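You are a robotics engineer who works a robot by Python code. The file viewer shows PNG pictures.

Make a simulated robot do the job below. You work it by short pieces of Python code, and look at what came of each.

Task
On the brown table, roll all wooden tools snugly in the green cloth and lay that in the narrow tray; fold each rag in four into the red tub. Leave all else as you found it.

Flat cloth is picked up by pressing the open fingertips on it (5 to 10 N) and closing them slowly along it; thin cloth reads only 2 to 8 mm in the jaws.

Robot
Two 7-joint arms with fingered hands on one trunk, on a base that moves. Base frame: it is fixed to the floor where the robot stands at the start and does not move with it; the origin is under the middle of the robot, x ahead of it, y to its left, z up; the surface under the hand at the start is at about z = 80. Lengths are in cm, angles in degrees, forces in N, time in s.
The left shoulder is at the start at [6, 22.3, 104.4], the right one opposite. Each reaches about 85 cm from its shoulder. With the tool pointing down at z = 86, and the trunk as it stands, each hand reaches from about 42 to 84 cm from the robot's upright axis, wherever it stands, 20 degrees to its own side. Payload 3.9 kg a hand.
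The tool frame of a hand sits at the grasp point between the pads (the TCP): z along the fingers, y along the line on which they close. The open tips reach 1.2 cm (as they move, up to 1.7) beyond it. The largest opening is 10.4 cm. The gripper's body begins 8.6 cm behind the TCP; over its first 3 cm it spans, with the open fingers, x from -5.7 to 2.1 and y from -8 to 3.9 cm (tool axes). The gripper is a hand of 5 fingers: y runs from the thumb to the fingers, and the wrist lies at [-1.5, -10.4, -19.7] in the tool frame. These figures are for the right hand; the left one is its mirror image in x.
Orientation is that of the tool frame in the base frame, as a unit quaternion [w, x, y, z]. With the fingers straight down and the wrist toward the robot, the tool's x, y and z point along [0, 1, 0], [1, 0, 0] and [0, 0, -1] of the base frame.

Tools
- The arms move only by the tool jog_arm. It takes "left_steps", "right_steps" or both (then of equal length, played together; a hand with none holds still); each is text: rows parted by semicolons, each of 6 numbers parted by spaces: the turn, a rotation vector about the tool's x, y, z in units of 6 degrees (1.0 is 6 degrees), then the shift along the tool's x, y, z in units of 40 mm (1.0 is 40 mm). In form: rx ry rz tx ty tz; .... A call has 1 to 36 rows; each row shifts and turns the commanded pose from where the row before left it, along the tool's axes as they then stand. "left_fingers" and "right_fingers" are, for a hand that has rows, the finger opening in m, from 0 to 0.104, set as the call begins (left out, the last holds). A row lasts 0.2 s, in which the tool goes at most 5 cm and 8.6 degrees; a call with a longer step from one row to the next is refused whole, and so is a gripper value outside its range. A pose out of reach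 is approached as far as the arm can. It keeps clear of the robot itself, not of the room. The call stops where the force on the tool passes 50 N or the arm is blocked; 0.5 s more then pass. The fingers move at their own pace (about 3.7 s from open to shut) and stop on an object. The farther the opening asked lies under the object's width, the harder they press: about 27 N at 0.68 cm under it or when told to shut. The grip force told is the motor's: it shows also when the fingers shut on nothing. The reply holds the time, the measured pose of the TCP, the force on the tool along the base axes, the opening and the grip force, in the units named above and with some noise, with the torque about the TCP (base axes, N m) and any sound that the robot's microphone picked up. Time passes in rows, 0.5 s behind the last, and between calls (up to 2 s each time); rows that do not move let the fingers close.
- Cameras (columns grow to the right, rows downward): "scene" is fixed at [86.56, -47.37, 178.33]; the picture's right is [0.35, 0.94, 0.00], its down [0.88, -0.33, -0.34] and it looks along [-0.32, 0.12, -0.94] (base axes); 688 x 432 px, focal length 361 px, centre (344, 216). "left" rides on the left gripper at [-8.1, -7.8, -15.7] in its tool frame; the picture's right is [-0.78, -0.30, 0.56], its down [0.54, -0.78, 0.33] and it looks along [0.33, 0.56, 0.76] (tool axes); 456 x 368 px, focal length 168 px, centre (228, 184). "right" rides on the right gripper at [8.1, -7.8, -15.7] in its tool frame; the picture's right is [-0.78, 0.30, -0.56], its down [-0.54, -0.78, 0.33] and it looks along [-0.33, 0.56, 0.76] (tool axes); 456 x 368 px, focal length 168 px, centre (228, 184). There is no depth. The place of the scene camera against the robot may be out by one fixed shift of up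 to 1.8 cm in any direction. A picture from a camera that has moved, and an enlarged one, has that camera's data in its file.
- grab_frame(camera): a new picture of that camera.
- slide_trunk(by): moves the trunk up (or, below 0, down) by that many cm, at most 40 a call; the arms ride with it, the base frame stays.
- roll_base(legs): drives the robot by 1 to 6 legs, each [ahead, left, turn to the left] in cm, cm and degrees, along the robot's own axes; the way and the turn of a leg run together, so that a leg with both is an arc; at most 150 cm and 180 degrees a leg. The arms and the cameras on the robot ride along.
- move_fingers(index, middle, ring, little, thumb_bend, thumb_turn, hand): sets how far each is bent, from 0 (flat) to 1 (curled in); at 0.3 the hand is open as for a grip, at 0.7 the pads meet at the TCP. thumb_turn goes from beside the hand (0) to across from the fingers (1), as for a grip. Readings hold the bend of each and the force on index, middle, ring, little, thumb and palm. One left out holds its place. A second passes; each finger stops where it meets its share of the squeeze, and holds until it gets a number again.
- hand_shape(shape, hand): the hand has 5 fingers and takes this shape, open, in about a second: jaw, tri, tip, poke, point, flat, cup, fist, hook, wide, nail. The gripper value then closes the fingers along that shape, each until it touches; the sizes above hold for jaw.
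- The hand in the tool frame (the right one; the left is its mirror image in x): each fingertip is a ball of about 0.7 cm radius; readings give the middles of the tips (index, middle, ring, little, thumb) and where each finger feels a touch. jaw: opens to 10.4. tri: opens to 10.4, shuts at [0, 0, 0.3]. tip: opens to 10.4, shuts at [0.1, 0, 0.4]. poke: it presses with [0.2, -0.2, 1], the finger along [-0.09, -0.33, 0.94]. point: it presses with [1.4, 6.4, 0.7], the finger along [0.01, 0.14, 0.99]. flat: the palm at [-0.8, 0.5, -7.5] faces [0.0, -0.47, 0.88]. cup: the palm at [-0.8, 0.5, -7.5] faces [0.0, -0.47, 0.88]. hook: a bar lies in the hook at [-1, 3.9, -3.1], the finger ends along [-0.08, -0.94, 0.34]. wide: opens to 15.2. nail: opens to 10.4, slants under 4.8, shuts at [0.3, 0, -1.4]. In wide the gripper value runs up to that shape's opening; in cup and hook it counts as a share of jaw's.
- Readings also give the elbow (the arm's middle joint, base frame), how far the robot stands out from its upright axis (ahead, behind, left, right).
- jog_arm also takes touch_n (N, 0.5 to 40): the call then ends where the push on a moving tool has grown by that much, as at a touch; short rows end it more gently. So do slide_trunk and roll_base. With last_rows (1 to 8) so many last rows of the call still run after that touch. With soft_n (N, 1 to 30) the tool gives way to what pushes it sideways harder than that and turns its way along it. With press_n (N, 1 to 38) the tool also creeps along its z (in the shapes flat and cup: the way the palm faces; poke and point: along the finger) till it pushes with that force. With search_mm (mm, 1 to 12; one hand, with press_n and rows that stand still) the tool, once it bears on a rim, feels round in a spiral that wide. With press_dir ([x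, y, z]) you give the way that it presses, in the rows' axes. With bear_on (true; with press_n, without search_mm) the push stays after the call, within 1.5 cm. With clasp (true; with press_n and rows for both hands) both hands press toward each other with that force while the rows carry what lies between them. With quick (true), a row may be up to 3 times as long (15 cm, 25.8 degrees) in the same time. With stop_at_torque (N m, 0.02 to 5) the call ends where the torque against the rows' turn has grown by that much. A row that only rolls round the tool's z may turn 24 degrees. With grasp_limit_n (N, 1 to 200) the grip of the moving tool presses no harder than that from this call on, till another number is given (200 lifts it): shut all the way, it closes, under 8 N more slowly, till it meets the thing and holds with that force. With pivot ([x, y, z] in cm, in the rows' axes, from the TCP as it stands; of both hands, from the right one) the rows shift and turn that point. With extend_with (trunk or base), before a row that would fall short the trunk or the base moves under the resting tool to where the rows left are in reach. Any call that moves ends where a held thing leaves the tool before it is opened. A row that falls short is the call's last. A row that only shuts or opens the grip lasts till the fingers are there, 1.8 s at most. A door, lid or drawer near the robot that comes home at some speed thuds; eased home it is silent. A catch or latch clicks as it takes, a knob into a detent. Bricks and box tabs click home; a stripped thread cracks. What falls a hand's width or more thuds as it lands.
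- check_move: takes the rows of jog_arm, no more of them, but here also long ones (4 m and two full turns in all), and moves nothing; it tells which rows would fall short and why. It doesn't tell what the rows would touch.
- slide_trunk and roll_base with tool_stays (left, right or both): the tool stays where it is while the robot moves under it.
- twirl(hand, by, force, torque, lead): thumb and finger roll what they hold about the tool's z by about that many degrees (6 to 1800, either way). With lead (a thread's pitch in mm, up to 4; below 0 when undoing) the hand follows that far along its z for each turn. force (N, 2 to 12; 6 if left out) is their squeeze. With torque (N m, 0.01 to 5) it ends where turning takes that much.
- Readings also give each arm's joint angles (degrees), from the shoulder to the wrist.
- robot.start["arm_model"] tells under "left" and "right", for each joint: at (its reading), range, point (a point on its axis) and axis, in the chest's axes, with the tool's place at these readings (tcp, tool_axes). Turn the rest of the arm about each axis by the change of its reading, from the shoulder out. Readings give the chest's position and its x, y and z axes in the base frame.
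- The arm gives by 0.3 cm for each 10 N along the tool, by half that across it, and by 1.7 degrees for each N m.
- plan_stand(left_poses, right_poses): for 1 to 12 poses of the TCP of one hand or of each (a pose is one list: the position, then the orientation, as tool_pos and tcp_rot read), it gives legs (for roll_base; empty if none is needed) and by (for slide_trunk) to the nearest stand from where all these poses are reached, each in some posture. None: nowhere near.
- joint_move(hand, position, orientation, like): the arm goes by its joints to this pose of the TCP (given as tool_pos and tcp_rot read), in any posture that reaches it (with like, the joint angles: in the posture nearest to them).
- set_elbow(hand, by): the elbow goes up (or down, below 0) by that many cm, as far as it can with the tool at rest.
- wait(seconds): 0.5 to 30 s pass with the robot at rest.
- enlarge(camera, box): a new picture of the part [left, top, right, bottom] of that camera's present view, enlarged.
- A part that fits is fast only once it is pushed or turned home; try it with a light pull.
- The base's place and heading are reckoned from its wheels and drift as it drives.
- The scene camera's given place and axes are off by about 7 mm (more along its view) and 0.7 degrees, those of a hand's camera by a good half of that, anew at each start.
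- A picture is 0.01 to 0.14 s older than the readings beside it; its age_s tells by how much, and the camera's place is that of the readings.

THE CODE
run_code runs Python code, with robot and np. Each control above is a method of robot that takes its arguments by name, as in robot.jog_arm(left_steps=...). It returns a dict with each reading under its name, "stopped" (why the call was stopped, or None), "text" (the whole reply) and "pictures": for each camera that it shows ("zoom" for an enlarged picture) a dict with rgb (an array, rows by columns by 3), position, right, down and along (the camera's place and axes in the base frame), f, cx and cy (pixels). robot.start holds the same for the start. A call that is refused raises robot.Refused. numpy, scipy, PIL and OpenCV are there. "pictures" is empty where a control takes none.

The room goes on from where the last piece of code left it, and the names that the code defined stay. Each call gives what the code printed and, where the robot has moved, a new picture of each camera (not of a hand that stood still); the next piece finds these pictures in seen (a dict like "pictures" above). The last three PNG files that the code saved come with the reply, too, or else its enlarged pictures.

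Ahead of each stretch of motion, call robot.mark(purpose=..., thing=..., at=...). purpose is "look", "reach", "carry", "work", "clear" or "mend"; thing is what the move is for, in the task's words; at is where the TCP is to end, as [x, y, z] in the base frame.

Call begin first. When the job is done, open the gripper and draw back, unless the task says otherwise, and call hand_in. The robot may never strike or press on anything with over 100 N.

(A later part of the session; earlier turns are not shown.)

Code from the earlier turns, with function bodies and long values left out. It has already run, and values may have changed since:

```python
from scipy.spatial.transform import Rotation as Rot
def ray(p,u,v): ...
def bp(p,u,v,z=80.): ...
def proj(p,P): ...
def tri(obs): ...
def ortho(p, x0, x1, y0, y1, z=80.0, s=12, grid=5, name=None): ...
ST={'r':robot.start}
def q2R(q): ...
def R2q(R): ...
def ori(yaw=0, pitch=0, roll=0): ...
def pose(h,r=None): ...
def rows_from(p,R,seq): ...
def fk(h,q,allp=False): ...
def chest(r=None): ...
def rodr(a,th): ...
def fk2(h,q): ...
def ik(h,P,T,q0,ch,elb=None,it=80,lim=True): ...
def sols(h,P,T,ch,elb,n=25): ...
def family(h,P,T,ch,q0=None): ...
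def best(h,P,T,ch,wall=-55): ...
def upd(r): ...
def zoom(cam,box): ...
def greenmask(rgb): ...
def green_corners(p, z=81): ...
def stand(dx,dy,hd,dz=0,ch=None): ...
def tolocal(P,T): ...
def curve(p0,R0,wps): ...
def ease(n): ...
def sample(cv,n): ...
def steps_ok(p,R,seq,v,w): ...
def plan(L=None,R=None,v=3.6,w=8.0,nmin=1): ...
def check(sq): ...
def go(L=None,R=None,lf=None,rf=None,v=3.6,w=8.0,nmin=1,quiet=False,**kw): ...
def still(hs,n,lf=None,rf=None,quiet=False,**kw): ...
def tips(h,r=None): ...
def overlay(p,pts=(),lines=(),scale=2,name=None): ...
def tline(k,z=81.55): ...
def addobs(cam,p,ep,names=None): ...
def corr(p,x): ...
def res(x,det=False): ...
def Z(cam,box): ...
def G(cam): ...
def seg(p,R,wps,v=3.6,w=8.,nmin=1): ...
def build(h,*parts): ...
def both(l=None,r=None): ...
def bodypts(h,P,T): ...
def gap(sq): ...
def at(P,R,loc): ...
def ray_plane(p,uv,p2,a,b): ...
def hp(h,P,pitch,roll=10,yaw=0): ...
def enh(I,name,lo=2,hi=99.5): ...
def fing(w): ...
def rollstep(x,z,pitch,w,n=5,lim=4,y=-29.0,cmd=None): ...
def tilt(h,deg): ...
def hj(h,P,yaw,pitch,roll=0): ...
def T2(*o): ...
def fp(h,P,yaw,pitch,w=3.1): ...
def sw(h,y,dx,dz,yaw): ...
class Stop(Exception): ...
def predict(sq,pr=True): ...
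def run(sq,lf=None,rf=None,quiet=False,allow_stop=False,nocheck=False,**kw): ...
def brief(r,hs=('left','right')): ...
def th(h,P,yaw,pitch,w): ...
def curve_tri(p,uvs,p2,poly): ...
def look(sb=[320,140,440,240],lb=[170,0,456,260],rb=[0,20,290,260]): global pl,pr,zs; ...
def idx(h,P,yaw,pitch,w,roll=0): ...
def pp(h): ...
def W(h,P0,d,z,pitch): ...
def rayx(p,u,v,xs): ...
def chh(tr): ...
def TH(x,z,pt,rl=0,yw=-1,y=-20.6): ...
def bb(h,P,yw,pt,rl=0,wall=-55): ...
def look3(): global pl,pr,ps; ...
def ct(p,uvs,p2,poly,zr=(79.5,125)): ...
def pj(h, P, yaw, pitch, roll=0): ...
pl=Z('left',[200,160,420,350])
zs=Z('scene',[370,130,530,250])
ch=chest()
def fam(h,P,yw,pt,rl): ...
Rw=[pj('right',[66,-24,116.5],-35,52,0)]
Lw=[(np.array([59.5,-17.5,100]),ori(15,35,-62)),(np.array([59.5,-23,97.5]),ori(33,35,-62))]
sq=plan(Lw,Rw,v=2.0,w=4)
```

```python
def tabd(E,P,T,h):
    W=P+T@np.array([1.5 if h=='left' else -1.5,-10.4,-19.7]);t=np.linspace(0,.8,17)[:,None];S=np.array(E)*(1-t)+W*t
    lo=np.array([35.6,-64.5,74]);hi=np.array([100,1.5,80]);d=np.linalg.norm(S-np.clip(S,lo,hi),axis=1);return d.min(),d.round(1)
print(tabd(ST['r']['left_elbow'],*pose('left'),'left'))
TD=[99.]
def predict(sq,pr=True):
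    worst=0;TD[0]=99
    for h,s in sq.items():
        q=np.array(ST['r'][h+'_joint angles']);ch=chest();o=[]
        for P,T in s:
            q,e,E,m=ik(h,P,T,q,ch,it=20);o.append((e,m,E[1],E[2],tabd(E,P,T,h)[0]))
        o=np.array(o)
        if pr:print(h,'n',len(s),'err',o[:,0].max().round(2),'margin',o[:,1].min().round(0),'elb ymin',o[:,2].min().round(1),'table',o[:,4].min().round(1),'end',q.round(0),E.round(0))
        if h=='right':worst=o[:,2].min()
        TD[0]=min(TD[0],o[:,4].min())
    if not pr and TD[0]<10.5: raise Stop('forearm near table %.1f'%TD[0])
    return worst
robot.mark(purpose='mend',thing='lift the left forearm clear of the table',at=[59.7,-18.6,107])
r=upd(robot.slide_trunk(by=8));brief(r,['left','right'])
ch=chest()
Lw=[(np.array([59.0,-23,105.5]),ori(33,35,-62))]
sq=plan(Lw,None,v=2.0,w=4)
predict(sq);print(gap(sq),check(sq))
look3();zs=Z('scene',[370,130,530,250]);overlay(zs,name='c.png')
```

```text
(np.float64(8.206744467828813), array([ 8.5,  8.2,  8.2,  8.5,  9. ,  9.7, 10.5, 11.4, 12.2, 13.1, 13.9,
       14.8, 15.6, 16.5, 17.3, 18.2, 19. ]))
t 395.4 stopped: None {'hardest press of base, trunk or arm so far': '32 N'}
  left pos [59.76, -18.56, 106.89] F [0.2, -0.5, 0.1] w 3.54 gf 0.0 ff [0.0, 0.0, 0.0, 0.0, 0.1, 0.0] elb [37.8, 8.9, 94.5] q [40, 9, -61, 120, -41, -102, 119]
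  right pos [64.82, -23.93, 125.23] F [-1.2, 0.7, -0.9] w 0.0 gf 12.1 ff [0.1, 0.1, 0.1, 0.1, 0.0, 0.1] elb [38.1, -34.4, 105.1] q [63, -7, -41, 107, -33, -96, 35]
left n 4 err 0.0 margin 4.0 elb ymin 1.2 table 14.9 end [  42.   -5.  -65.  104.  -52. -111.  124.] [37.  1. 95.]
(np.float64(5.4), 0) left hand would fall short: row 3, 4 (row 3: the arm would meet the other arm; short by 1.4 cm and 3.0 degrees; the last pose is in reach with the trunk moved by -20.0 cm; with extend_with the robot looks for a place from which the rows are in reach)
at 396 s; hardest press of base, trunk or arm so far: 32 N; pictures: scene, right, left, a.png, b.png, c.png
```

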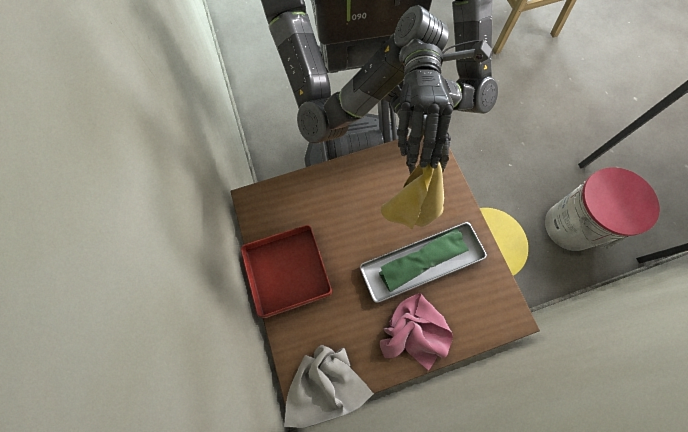

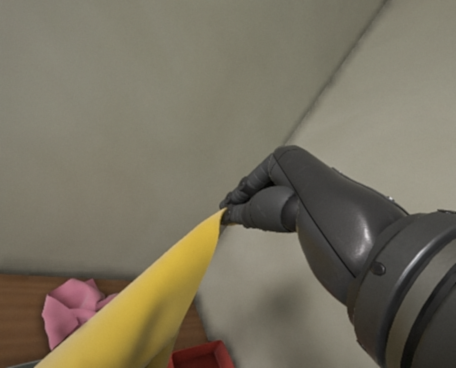

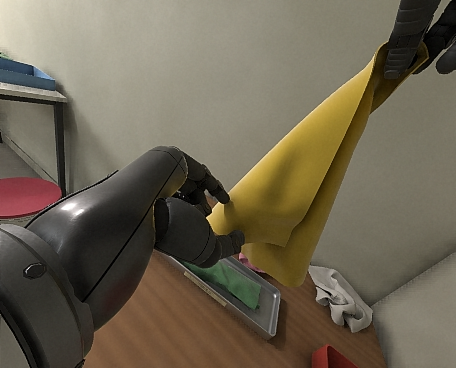

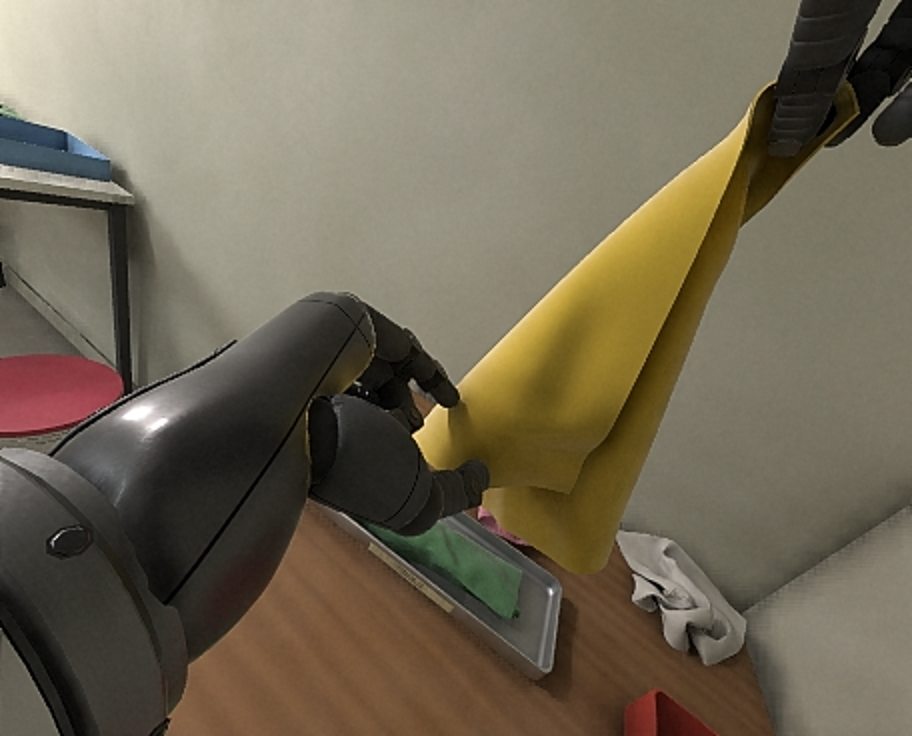

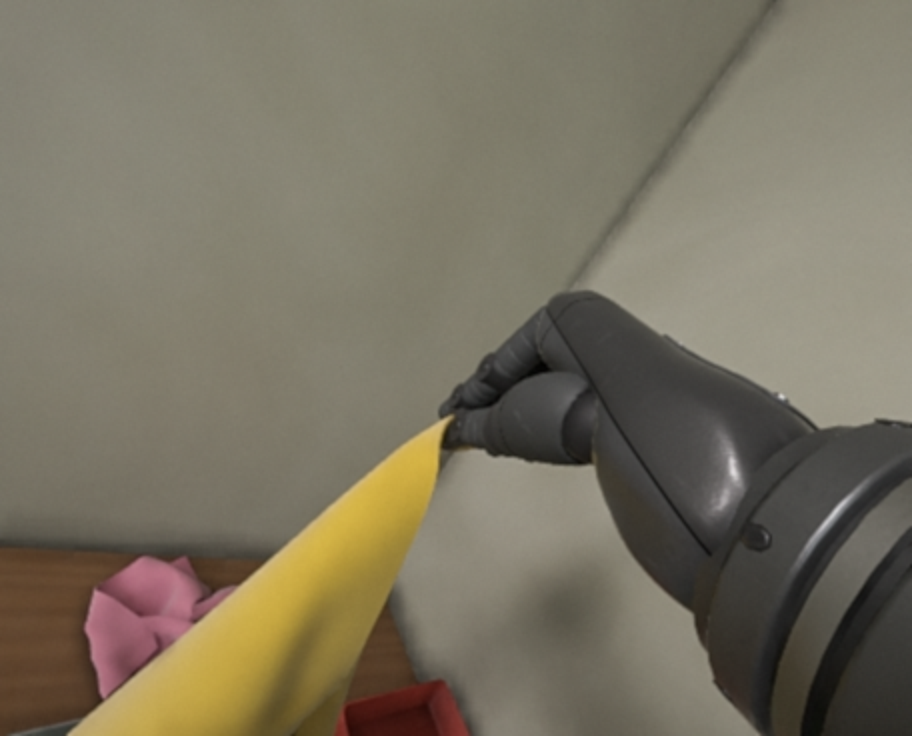

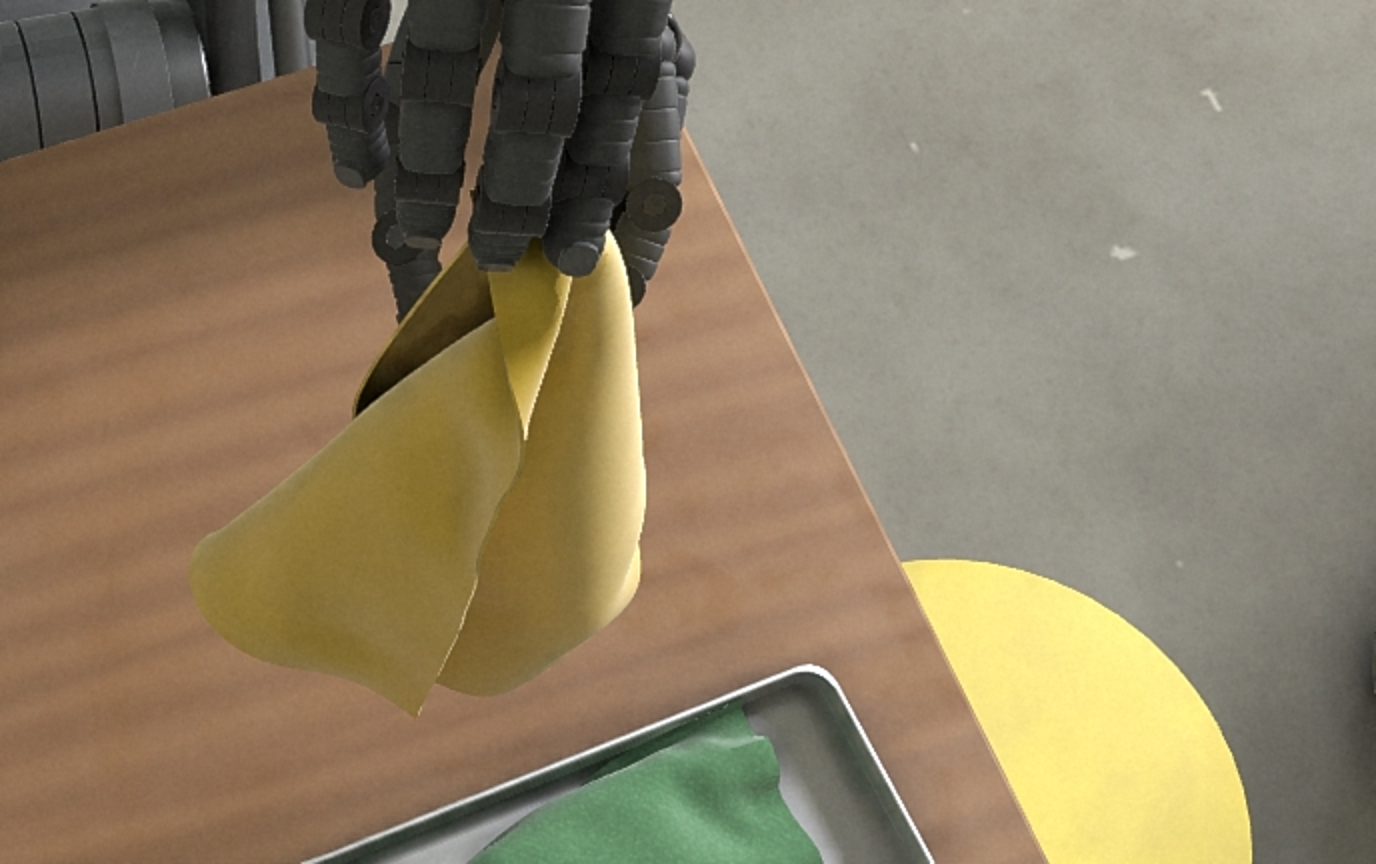

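```python
zl=Z('left',[220,190,340,300]);overlay(zl,name='a.png')
z2=Z('scene',[400,170,450,215]);overlay(z2,name='c.png')
print(T2((pl,569,494),(zs,355,412)))
print(ct(pl,[(582,458),(602,443),(640,370),(700,250)],zs,[(355,412),(357,385),(375,350),(400,320),(470,240)],zr=(95,130)))
print(tips('left').round(1));print(pose('left')[1].round(2),pose('right')[1].round(2))
```

```text
([60.92, -24.73, 106.76], [0.47, 0.47])
[([61.5, -24.7, 108.5], 0), ([62.0, -25.2, 109.6], 0), ([61.5, -24.3, 114.0], 0), ([62.2, -23.5, 119.3], 11)]
[[ 61.4 -16.8 107.4]
 [ 55.6 -16.3 107.9]
 [ 54.5 -15.5 106.6]
 [ 53.7 -14.9 105.9]
 [ 58.6 -20.6 106.1]]
[[-0.17  0.58  0.8 ]
 [ 0.44  0.77 -0.46]
 [-0.88  0.28 -0.39]] [[ 0.38  0.57  0.73]
 [ 0.93 -0.23 -0.3 ]
 [-0.    0.79 -0.62]]
at 397 s; hardest press of base, trunk or arm so far: 32 N; pictures: a.png, c.png
```

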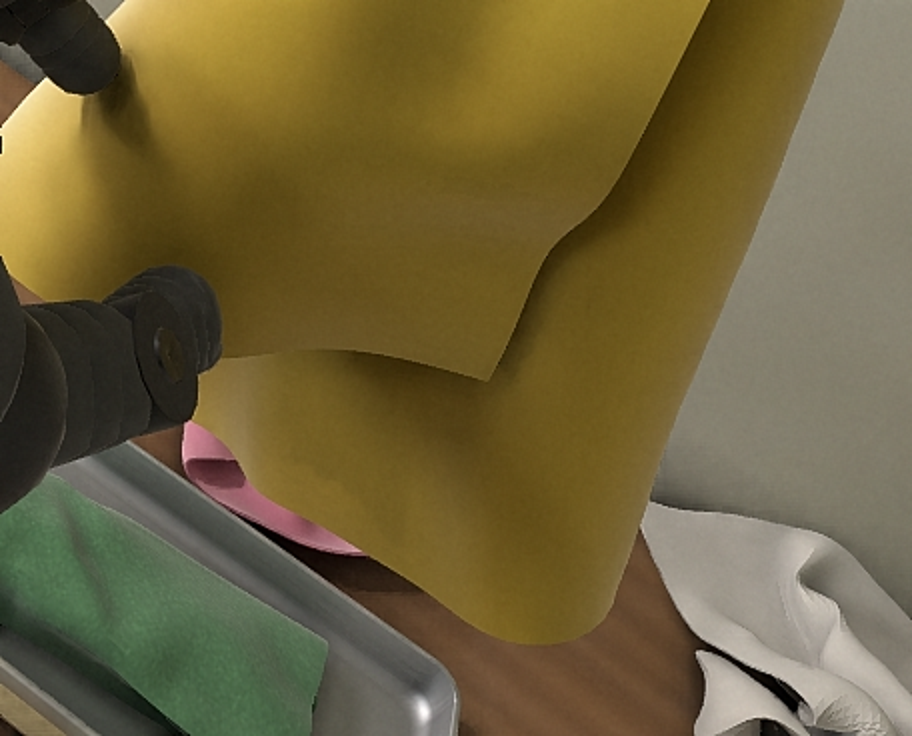

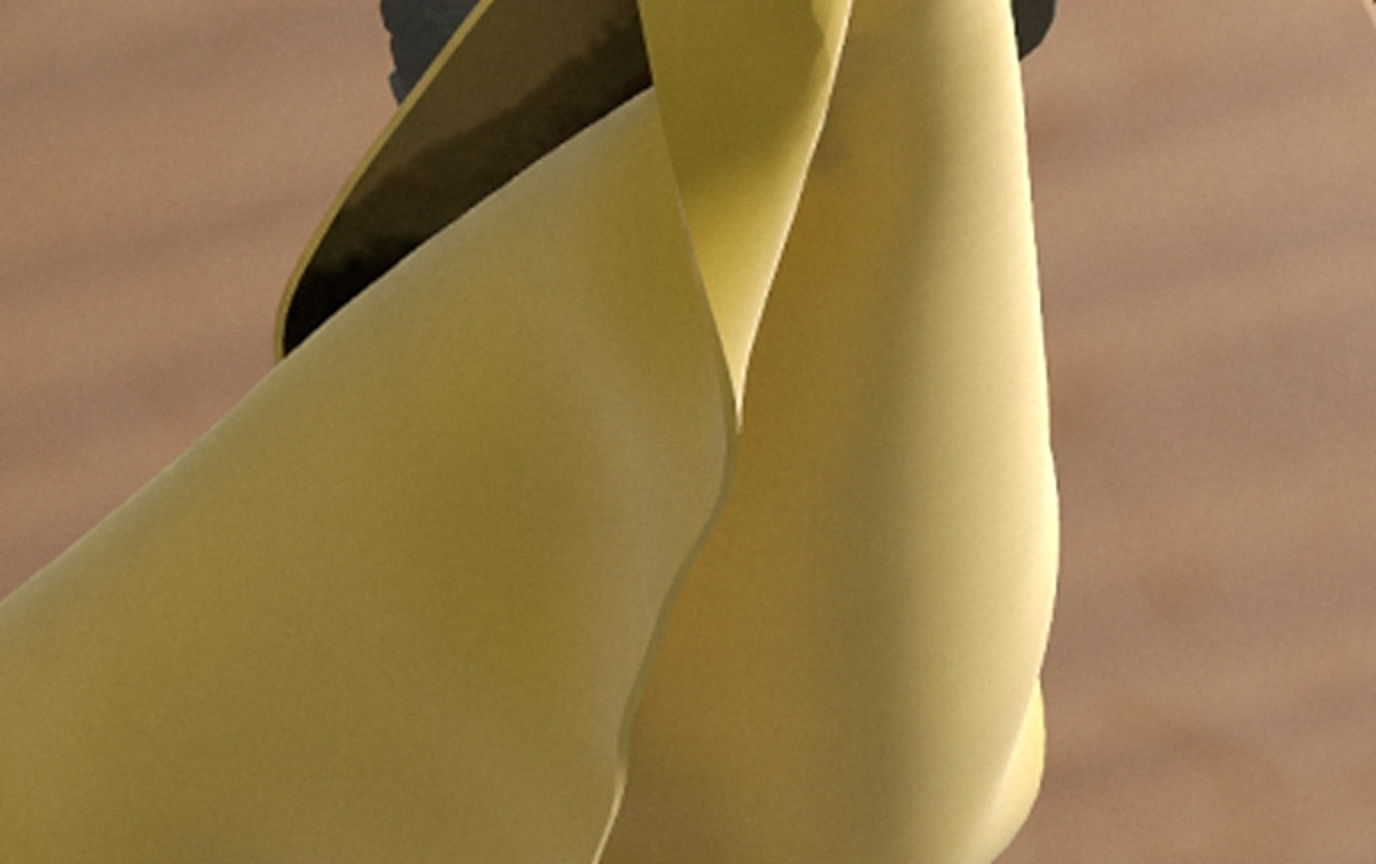

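```python
o,d=ray(pl,569/2,494/2)
for z in (106,105,104,103,102): print(z,(o+d*(z-o[2])/d[2]).round(1))
print(pp('right'))
# earlier left view, carried along with the cloth
pL,RL=pose('left');pe=np.array([62.92,-15.86,101.7]);Re=ori(0,35,-62)
A=Re@RL.T;old=dict(pl);old['position']=pe+A@(pl['position']-pL)
for k in('right','down','along'):old[k]=A@pl[k]
Y=Rot.from_euler('z',-22,degrees=True).as_matrix();c0=np.array([62.95,-24,116.5]);c1=pp('right')
old['position']=c1+Y@(old['position']-c0)
for k in('right','down','along'):old[k]=Y@old[k]
print(T2((pl,569,494),(old,561,585)),T2((pl,582,458),(old,582,545)),T2((pl,602,443),(old,608,520)))
```

```text
106 [ 61.8 -25.4 106. ]
105 [ 63.3 -25.8 105. ]
104 [ 64.7 -26.2 104. ]
103 [ 66.2 -26.6 103. ]
102 [ 67.7 -27.  102. ]
[ 65.02941605 -24.01617687 124.54536983]
([62.86, -25.18, 104.25], [1.07, 1.07]) ([63.42, -24.9, 106.9], [0.62, 0.62]) ([63.57, -25.43, 108.64], [0.29, 0.29])
at 397 s; hardest press of base, trunk or arm so far: 32 N; pictures: none, as the robot has not moved
```

```python
c1=pp('right')
for L0 in (20,21,22):
    out=[];s=0;prev=None
    for uv in [(489,380),(420,362),(340,350),(230,357)]:
        o,d=ray(zl,uv[0]/2,uv[1]/2);d=d/np.linalg.norm(d);P=o+d*np.arange(15,40,.02)[:,None]
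        ss=0 if prev is None else s+np.linalg.norm(P-prev,axis=1)
        e=np.abs(np.linalg.norm(P-c1,axis=1)-np.sqrt(L0**2+(ss-1.5)**2))
        e[P[:,0]<58]=9
        i=e.argmin();s=0 if prev is None else ss[i];prev=P[i];out.append(prev.round(1).tolist())
    print(L0,out)
print(T2((zs,417,716),(pl,0,0))[0])
print(ct(zs,[(191,570),(230,640)],pl,[(660,420),(632,480),(612,550),(590,572),(560,565)],zr=(88,120)))
```

```text
20 [[64.0, -26.1, 104.6], [63.2, -24.8, 104.6], [62.0, -23.3, 104.7], [60.0, -21.7, 104.8]]
21 [[65.5, -26.5, 103.6], [64.7, -25.1, 103.6], [63.6, -23.6, 103.5], [61.7, -21.8, 103.4]]
22 [[66.8, -26.9, 102.8], [66.1, -25.4, 102.6], [65.1, -23.8, 102.5], [63.1, -21.9, 102.2]]
[58.15, -22.86, 113.26]
[([62.4, -29.5, 101.6], 3), ([65.7, -29.9, 104.1], 0)]
at 397 s; hardest press of base, trunk or arm so far: 32 N; pictures: none, as the robot has not moved
```

```python
c1=pp('right')
for uv in [(417,716),(330,675),(260,650),(195,580)]:
    print([(bp(zs,uv[0]/2,uv[1]/2,z).round(1).tolist(),round(float(np.linalg.norm(bp(zs,uv[0]/2,uv[1]/2,z)-c1)),1)) for z in (104,102,100)])
ch=chest()
Rw=[pj('right',[64,-22,124.5],20,52,0),pj('right',[62,-20,124],60,50,0)]
Lw=[(np.array([57,-11,107]),ori(8,35,-62)),(np.array([58,-7,106]),ori(0,35,-62))]
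sq=plan(Lw,Rw,v=2.5,w=7)
predict(sq);print(gap(sq),check(sq))
for o in ((60,45,0),(75,45,0),(90,45,0),(60,30,0)):
  for P in ([60,-24,105],[52,-24,92],[63,-24,83]):
    print(o,P,bb('right',P,*o))
```

```text
[([69.7, -25.6, 104.0], 21.1), ([69.3, -25.0, 102.0], 23.0), ([68.8, -24.4, 100.0], 24.8)]
[([67.7, -27.5, 104.0], 21.0), ([67.2, -26.9, 102.0], 22.8), ([66.7, -26.4, 100.0], 24.7)]
[([66.2, -29.1, 104.0], 21.2), ([65.7, -28.6, 102.0], 23.0), ([65.1, -28.1, 100.0], 24.9)]
[([63.5, -30.1, 104.0], 21.5), ([62.9, -29.6, 102.0], 23.3), ([62.3, -29.2, 100.0], 25.2)]
left n 14 err 0.0 margin 2.0 elb ymin 9.5 table 16.4 end [ 29.  49. -46. 141. -14. -70. 127.] [ 32.  31. 100.]
right n 14 err 0.0 margin 17.0 elb ymin -46.4 table 22.2 end [ 61.  13. -17.  96.  81. -66. -20.] [ 36. -46. 105.]
(np.float64(4.0), 1) every row is in reach
(60, 45, 0) [60, -24, 105] (30, [37, 22, -20, 100, 89, -59, -41], [26, -50, 96], 44)
(60, 45, 0) [52, -24, 92] (30, [13, 23, -15, 107, 92, -55, -59], [14, -48, 90], 37)
(60, 45, 0) [63, -24, 83] (45, [34, 23, -39, 67, 121, -47, -91], [24, -49, 94], 42)
(75, 45, 0) [60, -24, 105] (45, [50, 29, -35, 85, 116, -62, -60], [29, -53, 101], 47)
(75, 45, 0) [52, -24, 92] (45, [27, 32, -30, 95, 114, -60, -73], [19, -53, 94], 49)
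(75, 45, 0) [63, -24, 83] (45, [45, 17, -41, 47, 125, -68, -100], [30, -47, 97], 39)
(90, 45, 0) [60, -24, 105] (45, [59, 23, -39, 68, 125, -79, -71], [33, -51, 104], 35)
(90, 45, 0) [52, -24, 92] (45, [37, 28, -35, 81, 120, -76, -80], [24, -52, 96], 38)
(90, 45, 0) [63, -24, 83] None
(60, 30, 0) [60, -24, 105] (45, [51, 30, -35, 99, 85, -61, -27], [29, -54, 102], 44)
(60, 30, 0) [52, -24, 92] (15, [17, 12, -9, 111, 68, -77, -45], [18, -43, 89], 33)
(60, 30, 0) [63, -24, 83] (60, [45, 29, -56, 74, 109, -39, -68], [27, -52, 99], 51)
at 397 s; hardest press of base, trunk or arm so far: 32 N; pictures: scene
```

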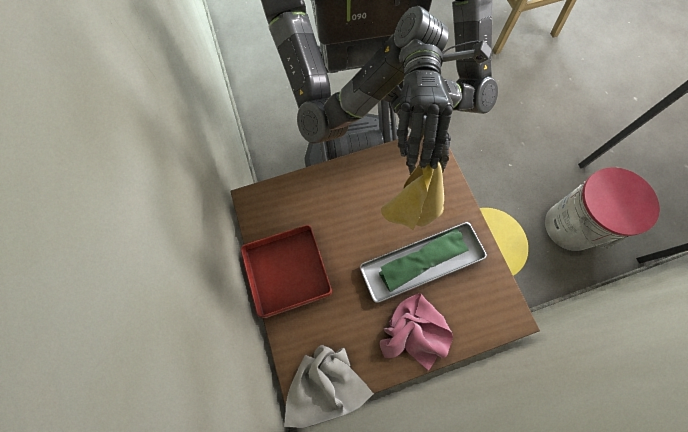

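```python
Rw=[pj('right',[64.5,-23,124.5],20,52,0),pj('right',[63,-22,124],60,50,0)]
Lw=[(np.array([58.5,-13,106.5]),ori(8,35,-62)),(np.array([60.5,-11,105]),ori(0,35,-62))]
sq=plan(Lw,Rw,v=2.5,w=7)
robot.mark(purpose='reach',thing='yellow rag, free neighbouring corner',at=[60.5,-11,105])
r=run(sq)
look3();zs=Z('scene',[370,130,530,250]);overlay(zs,name='c.png')
```

```text
t 400.5 stopped: None {'hardest press of base, trunk or arm so far': '32 N'}
  left pos [60.52, -11.11, 105.15] F [-0.2, -0.7, 0.3] w 3.54 gf 0.0 ff [0.0, 0.0, 0.0, 0.0, 0.0, 0.0] elb [34.3, 26.0, 97.5] q [33, 39, -49, 134, -16, -71, 124]
  right pos [62.84, -22.2, 124.74] F [-0.7, -0.1, -1.1] w 0.0 gf 12.0 ff [0.0, 0.1, 0.0, 0.0, 0.1, 0.1] elb [34.09, -51.8, 107.9] q [66, 24, -28, 94, 92, -56, -22]
at 401 s; hardest press of base, trunk or arm so far: 32 N; pictures: scene, right, left, a.png, b.png, c.png
```

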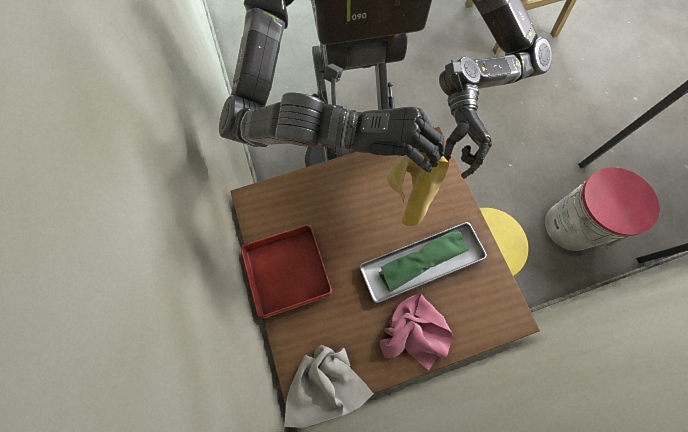

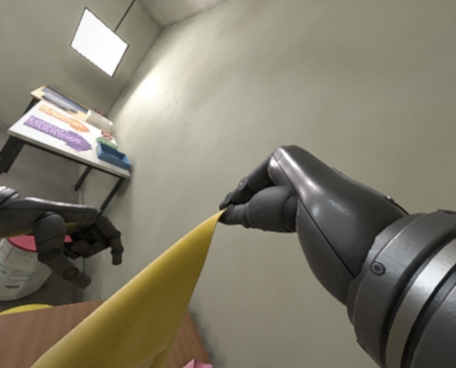

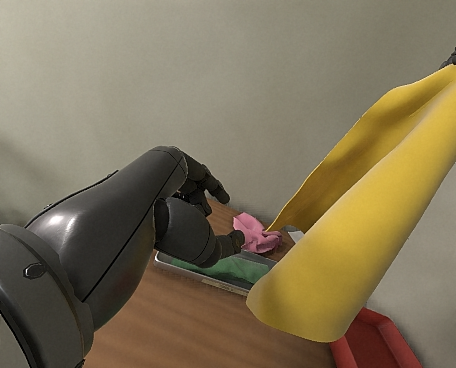

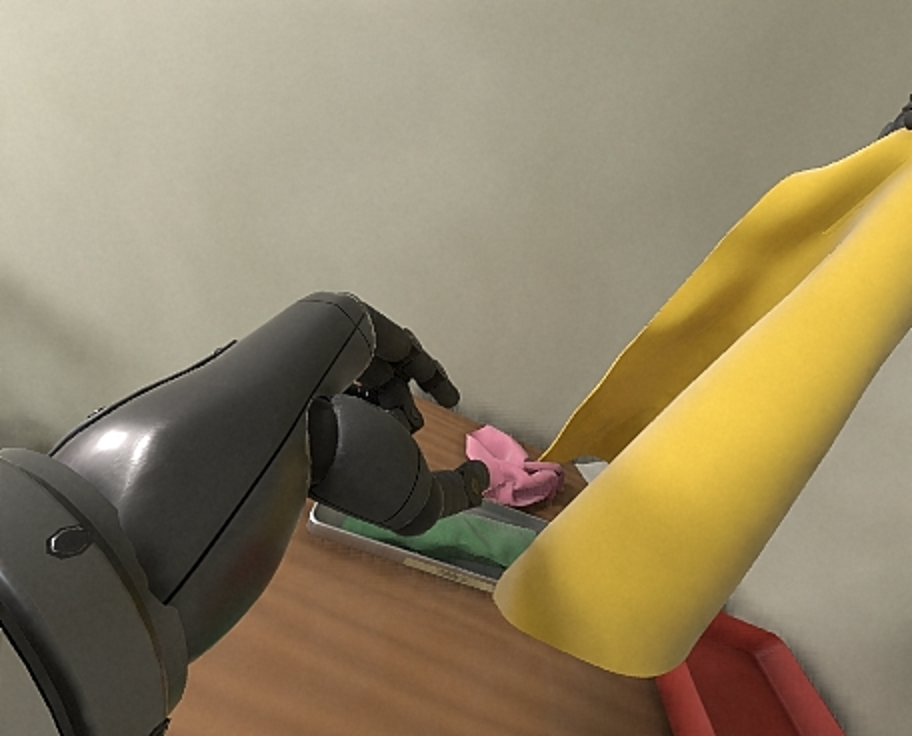

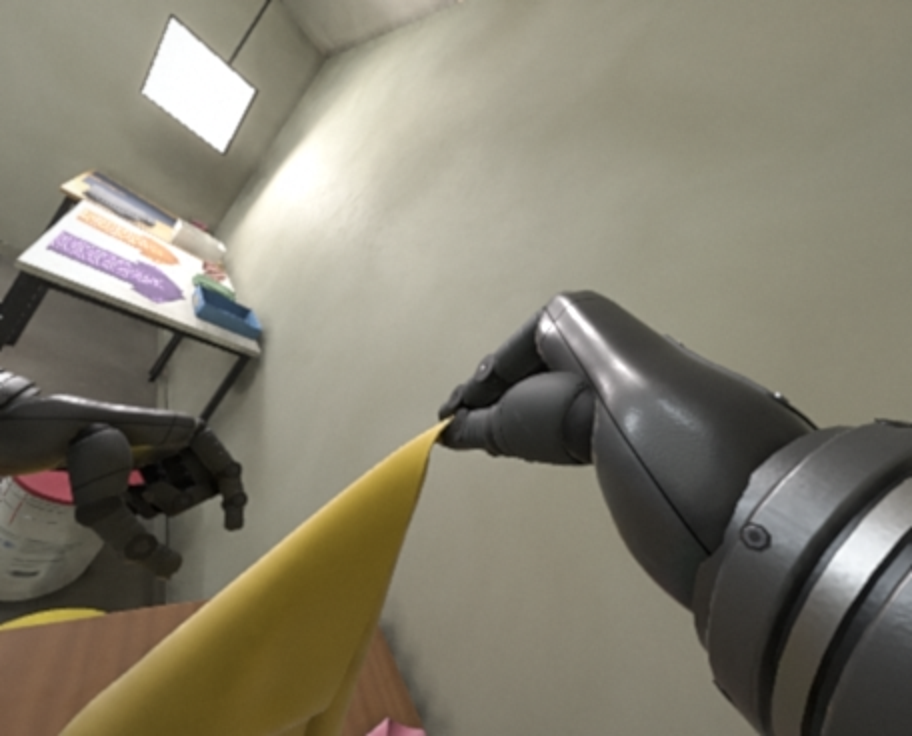

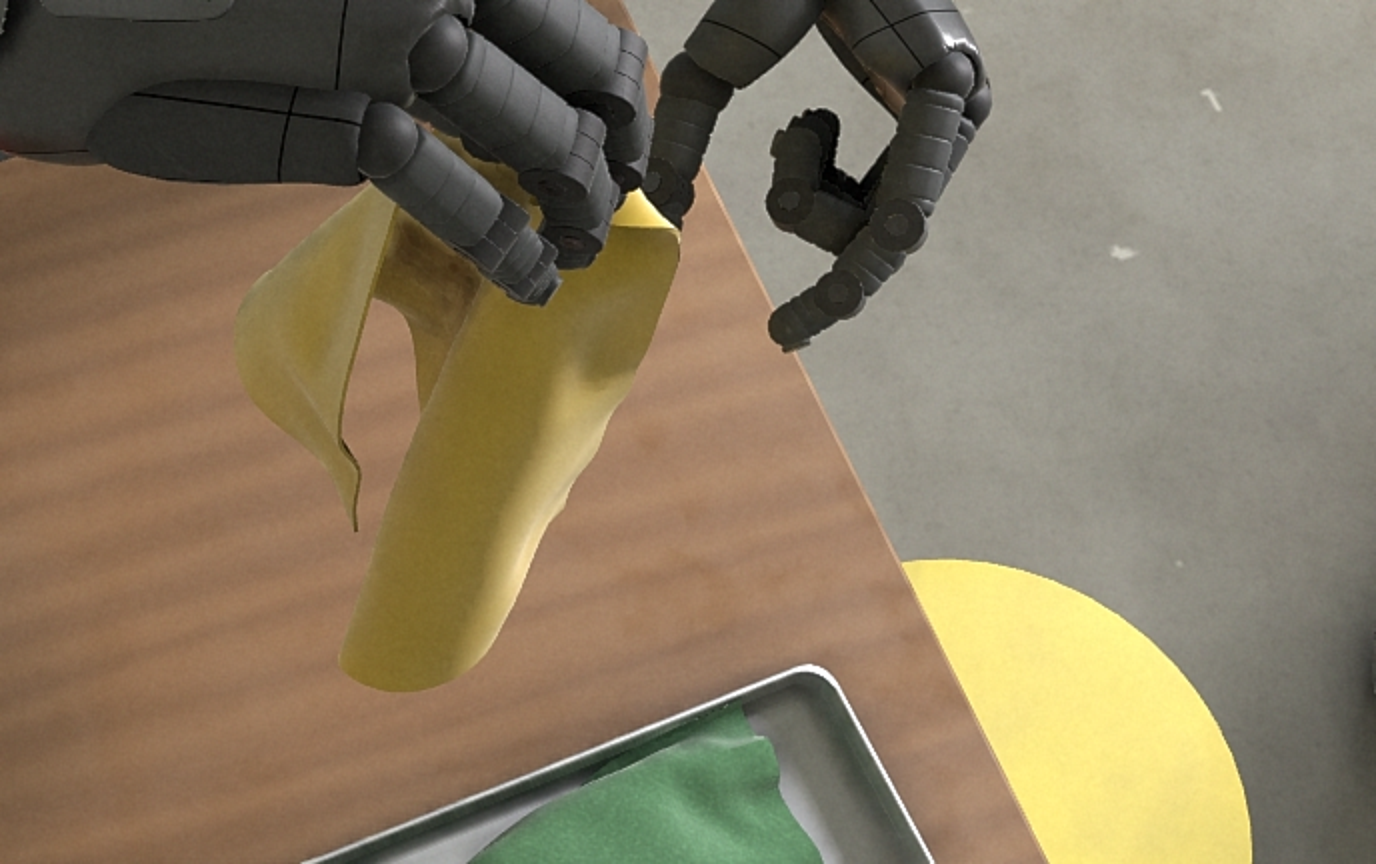

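```python
poly=[(680,232),(665,295),(640,370),(610,420),(575,485),(562,515),(548,527)]
print(ct(pl,[(790,176),(725,238),(650,325),(615,365),(580,405),(540,460)],zs,poly,zr=(95,128)))
o,d=ray(pl,270,230);c1=pp('right')
for z in (104,103,102,101):P=o+d*(z-o[2])/d[2];print(P.round(1),np.linalg.norm(P-c1).round(1),(proj(zs,P)*2).round())
o,d=ray(pl,300,229)
for z in (104,103,102,101):P=o+d*(z-o[2])/d[2];print(P.round(1),np.linalg.norm(P-c1).round(1),(proj(zs,P)*2).round())
zl=Z('left',[220,150,360,290]);overlay(zl,name='a.png')
```

```text
[([65.0, -20.1, 122.3], 4), ([64.0, -18.8, 118.8], 0), ([65.3, -19.1, 113.7], 0), ([65.0, -18.7, 110.8], 0), ([64.7, -18.3, 107.5], 0), ([65.0, -18.5, 102.1], 0)]
[ 62.3 -17.  104. ] 20.7 [575. 410.]
[ 63.8 -17.8 103. ] 21.5 [563. 470.]
[ 65.2 -18.5 102. ] 22.4 [552. 529.]
[ 66.6 -19.3 101. ] 23.5 [541. 588.]
[ 65.4 -22.3 104. ] 20.2 [456. 551.]
[ 67.  -23.6 103. ] 21.5 [435. 624.]
[ 68.7 -24.8 102. ] 23.0 [414. 697.]
[ 70.4 -26.  101. ] 24.5 [393. 769.]
at 403 s; hardest press of base, trunk or arm so far: 32 N; pictures: a.png
```

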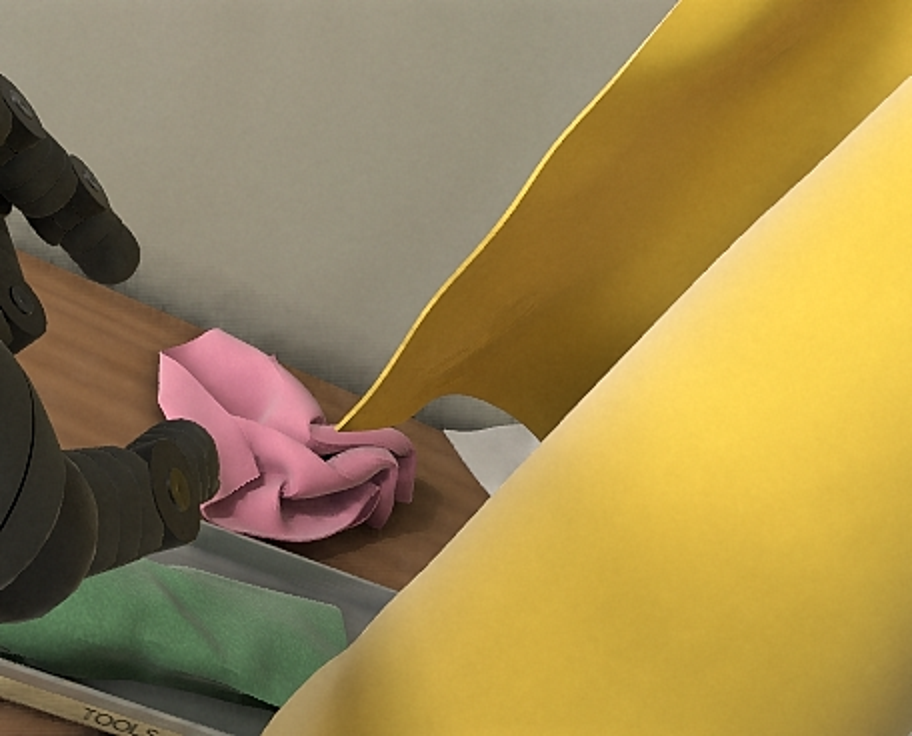

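```python
robot.mark(purpose='reach',thing='yellow rag, corner tip',at=[65.7,-19.3,104])
r=go(L=[(np.array([65.7,-19.3,104.0]),ori(2,35,-64))],v=2.0)
p,R=pose('left')
zl=Z('left',[190,160,310,280]);overlay(zl,[(p+R@np.array([-.1,0,.4]),.7)],name='a.png')
zs=Z('scene',[400,160,480,230]);overlay(zs,[(p+R@np.array([-.1,0,.4]),.7)],name='c.png')
print(tips('left').round(1))
```

```text
t 405.4 stopped: None {'hardest press of base, trunk or arm so far': '32 N'}
  left pos [65.61, -19.32, 104.0] F [-0.2, -0.3, 0.3] w 3.54 gf 0.0 ff [0.1, 0.0, 0.0, 0.0, 0.1, 0.1] elb [37.9, 17.0, 95.8] q [40, 23, -54, 116, -22, -70, 125]
[[ 67.7 -18.2 104.5]
 [ 62.4 -15.8 104.9]
 [ 61.7 -14.6 103.5]
 [ 61.1 -13.8 102.9]
 [ 63.8 -20.8 103.3]]
at 406 s; hardest press of base, trunk or arm so far: 32 N; pictures: scene, left, a.png, c.png
```

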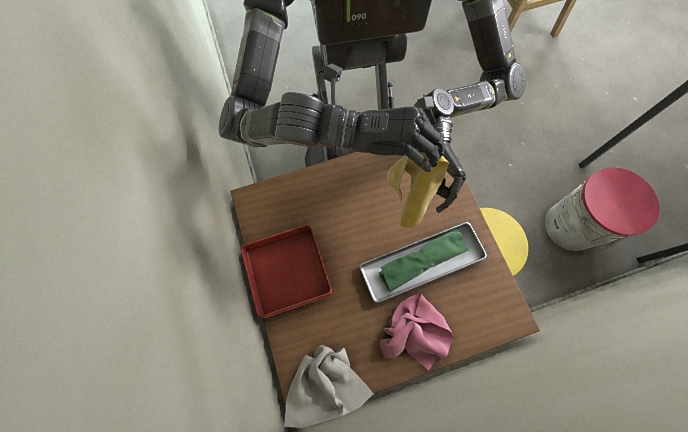

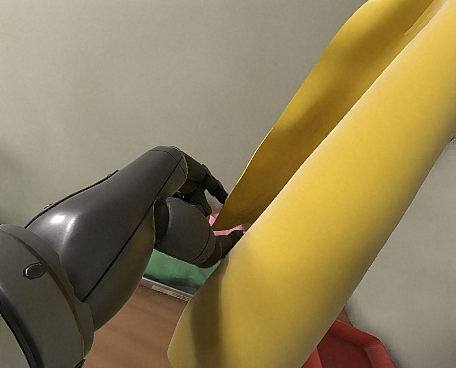

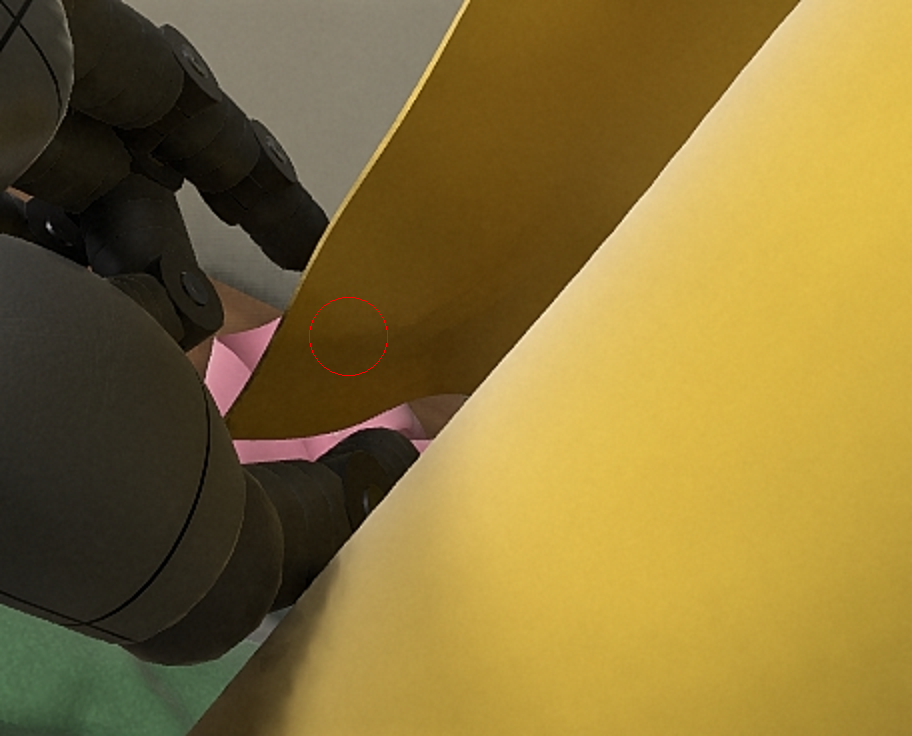

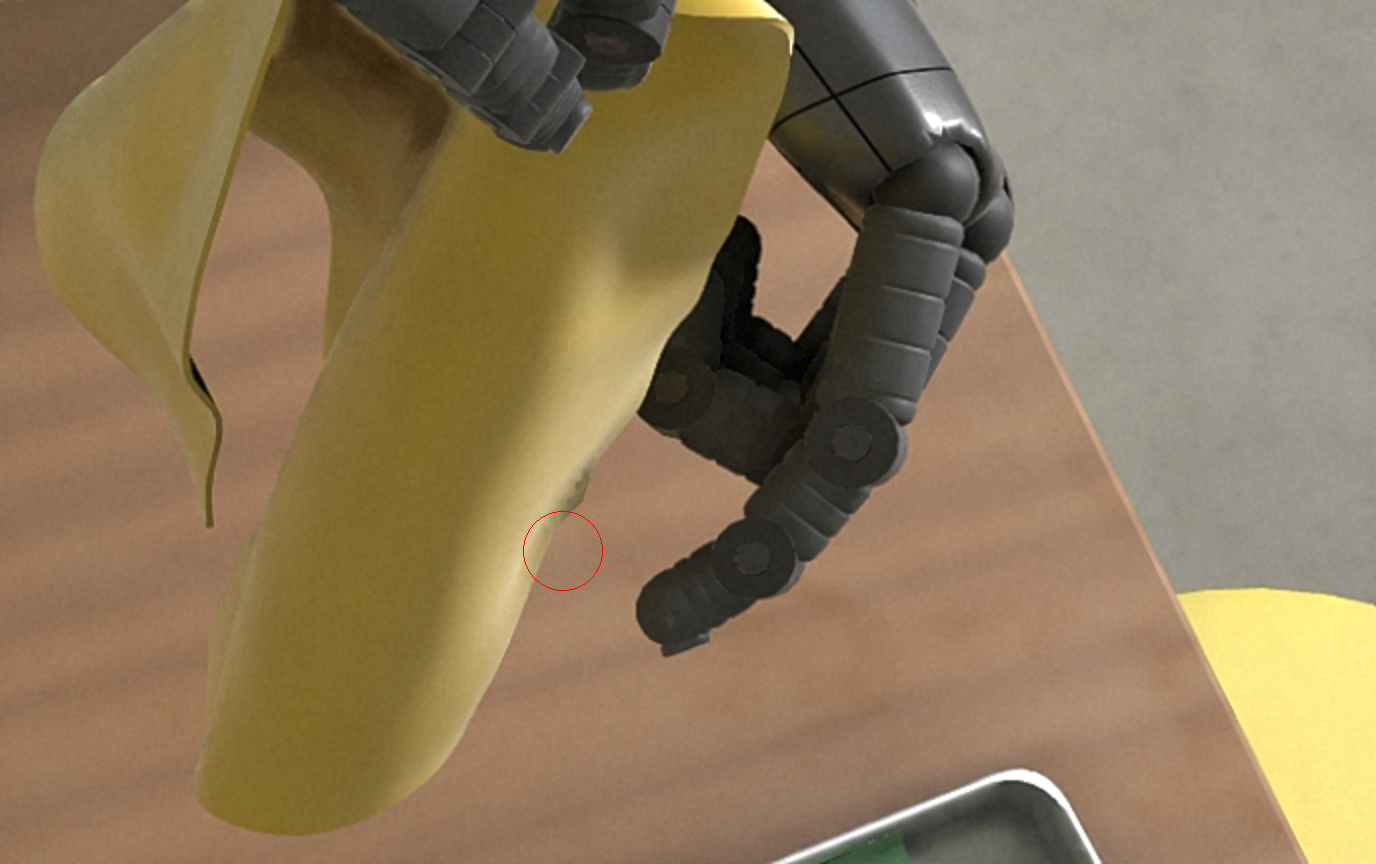

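```python
p,R=pose('left')
sq={'left':build('left',([(p+np.array([0.05,-.4,0]),R)],dict(nmin=2)),6)}
r=run(sq,lf=0,grasp_limit_n=12)
print(tips('left').round(2),np.linalg.norm(pp('left')-pp('right')))
zl=Z('left',[190,160,310,280]);overlay(zl,name='a.png')
ch=chest()
Lw=[pj('left',[63,-9,107.5],-3,35,-45),pj('left',[61,-5.5,113],-8,32,-22)]
Rw=[pj('right',[62,-23.5,120.5],60,46,0),pj('right',[60,-24.5,113],60,42,0)]
sq=plan(Lw,Rw,v=2.6,w=6)
predict(sq);print(gap(sq),check(sq))
print([round(float(np.linalg.norm(a[0]-b[0])),1) for a,b in zip(sq['left'],sq['right'])])
```

```text
t 408.4 stopped: None {'hardest press of base, trunk or arm so far': '32 N'}
  left pos [65.64, -19.68, 103.95] F [-0.2, -0.3, 0.4] w 0.0 gf 0.1 ff [0.0, 0.0, 0.0, 0.0, 0.1, 0.1] elb [38.0, 16.6, 95.7] q [40, 22, -54, 116, -22, -70, 125]
[[ 66.49 -19.72 104.11]
 [ 62.51 -16.05 104.72]
 [ 61.72 -14.99 103.47]
 [ 61.14 -14.18 102.82]
 [ 65.05 -20.37 103.58]] 20.66628392072363
left n 13 err 0.0 margin 8.0 elb ymin 17.6 table 21.0 end [ 65.  52. -49. 136.  27. -84.  84.] [ 40.  30. 111.]
right n 13 err 0.0 margin 43.0 elb ymin -54.4 table 24.1 end [ 54.  31. -29. 101.  93. -57. -27.] [ 29. -54. 103.]
(np.float64(13.5), 0) every row is in reach
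[20.7, 20.1, 19.7, 19.5, 19.4, 19.4, 19.2, 19.1, 19.1, 19.2, 19.3, 19.4, 19.4]
at 409 s; hardest press of base, trunk or arm so far: 32 N; pictures: scene, left, a.png
```

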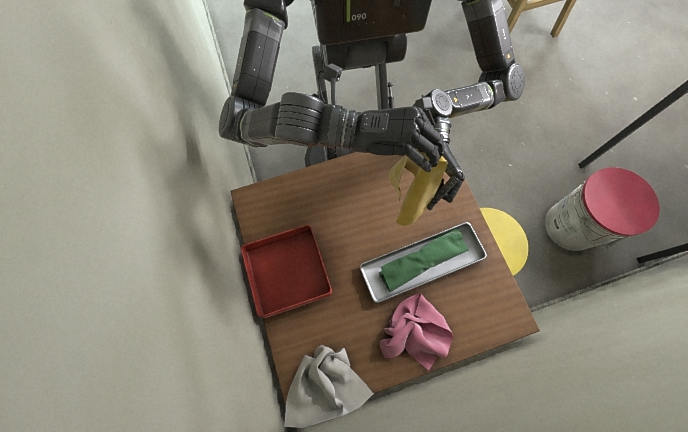

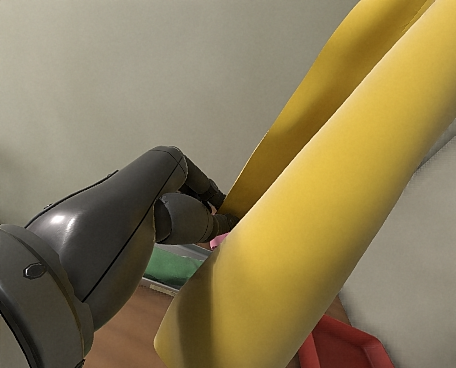

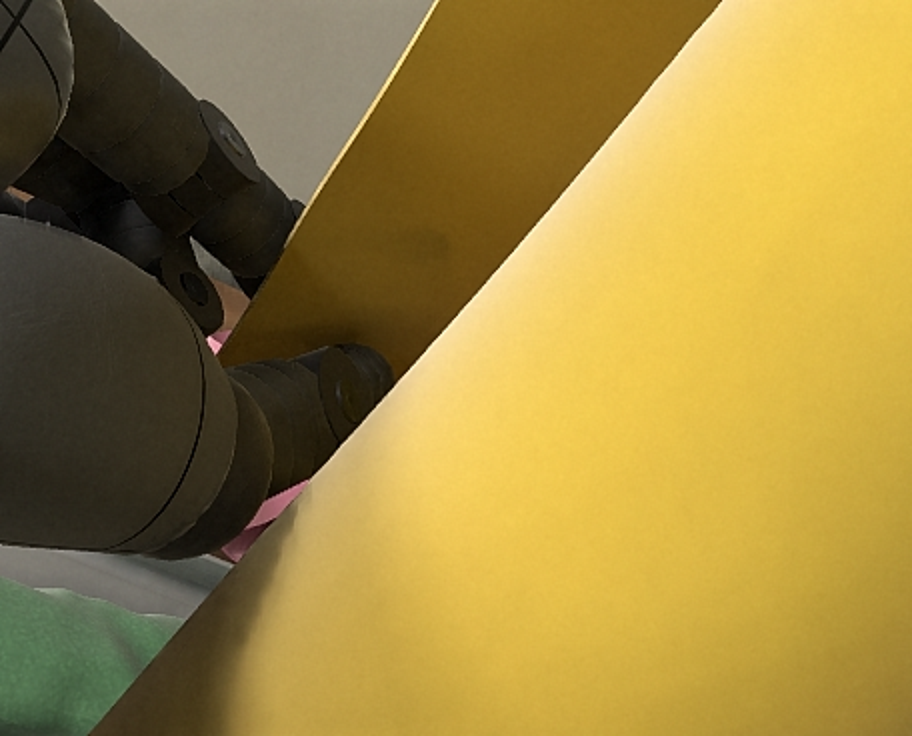

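```python
r=upd(robot.wait(seconds=0.5));brief(r,['left','right']);t_=tips('left');print(t_.round(2),np.linalg.norm(t_[0]-t_[4]))
```

```text
t 411.0 stopped: None {'hardest press of base, trunk or arm so far': '32 N'}
  left pos [65.63, -19.69, 103.95] F [-0.1, -0.3, 0.4] w 0.0 gf 11.7 ff [0.1, 0.0, 0.0, 0.0, 0.0, 0.0] elb [38.0, 16.6, 95.7] q [40, 22, -54, 116, -22, -70, 125]
  right pos [62.83, -22.26, 124.73] F [-0.6, -0.1, -0.8] w 0.0 gf 11.2 ff [0.0, 0.0, 0.0, 0.0, 0.0, 0.0] elb [34.09, -51.8, 107.9] q [66, 24, -28, 94, 92, -56, -22]
[[ 66.22 -20.   104.17]
 [ 61.96 -15.31 105.28]
 [ 61.4  -14.08 104.03]
 [ 60.86 -13.27 103.08]
 [ 65.3  -20.4  103.71]] 1.1024971655292322
at 411 s; hardest press of base, trunk or arm so far: 32 N; pictures: scene
```

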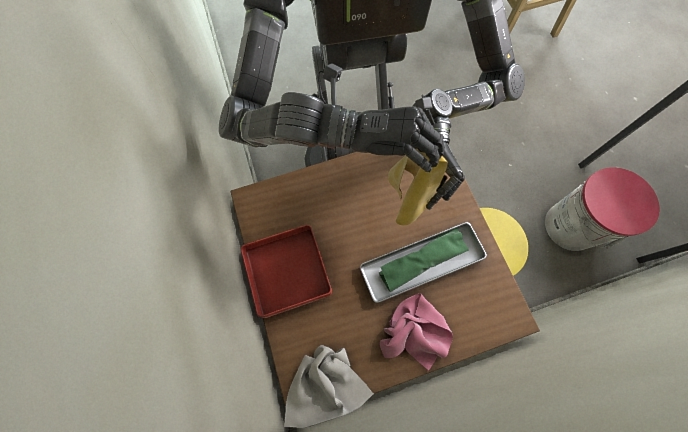

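```python
Lw=[pj('left',[63,-8.5,107.5],-3,35,-45),pj('left',[61,-4.5,112],-8,32,-22)]
Rw=[pj('right',[62,-23.5,120.5],60,46,0),pj('right',[60.5,-24.5,112],58,42,0)]
robot.mark(purpose='work',thing='yellow rag: spread it between both hands',at=[60.5,-24.5,112])
r=go(Lw,Rw,v=2.6,w=6)
print(np.linalg.norm(pp('left')-pp('right')))
look3();zs=Z('scene',[370,130,530,250]);overlay(zs,name='c.png')
```

```text
t 414.7 stopped: None {'hardest press of base, trunk or arm so far': '32 N'}
  left pos [61.04, -4.31, 112.6] F [0.2, -0.9, 0.0] w 0.0 gf 12.3 ff [0.1, 0.0, 0.0, 0.0, 0.0, 0.0] elb [38.8, 31.3, 110.2] q [62, 54, -48, 137, 26, -81, 84]
  right pos [60.42, -24.43, 112.72] F [-1.1, 0.1, -0.2] w 0.0 gf 11.5 ff [0.0, 0.0, 0.0, 0.0, 0.1, 0.1] elb [28.8, -54.4, 102.7] q [53, 31, -30, 102, 90, -55, -26]
19.7722979296147
at 415 s; hardest press of base, trunk or arm so far: 32 N; pictures: scene, right, left, a.png, b.png, c.png
```

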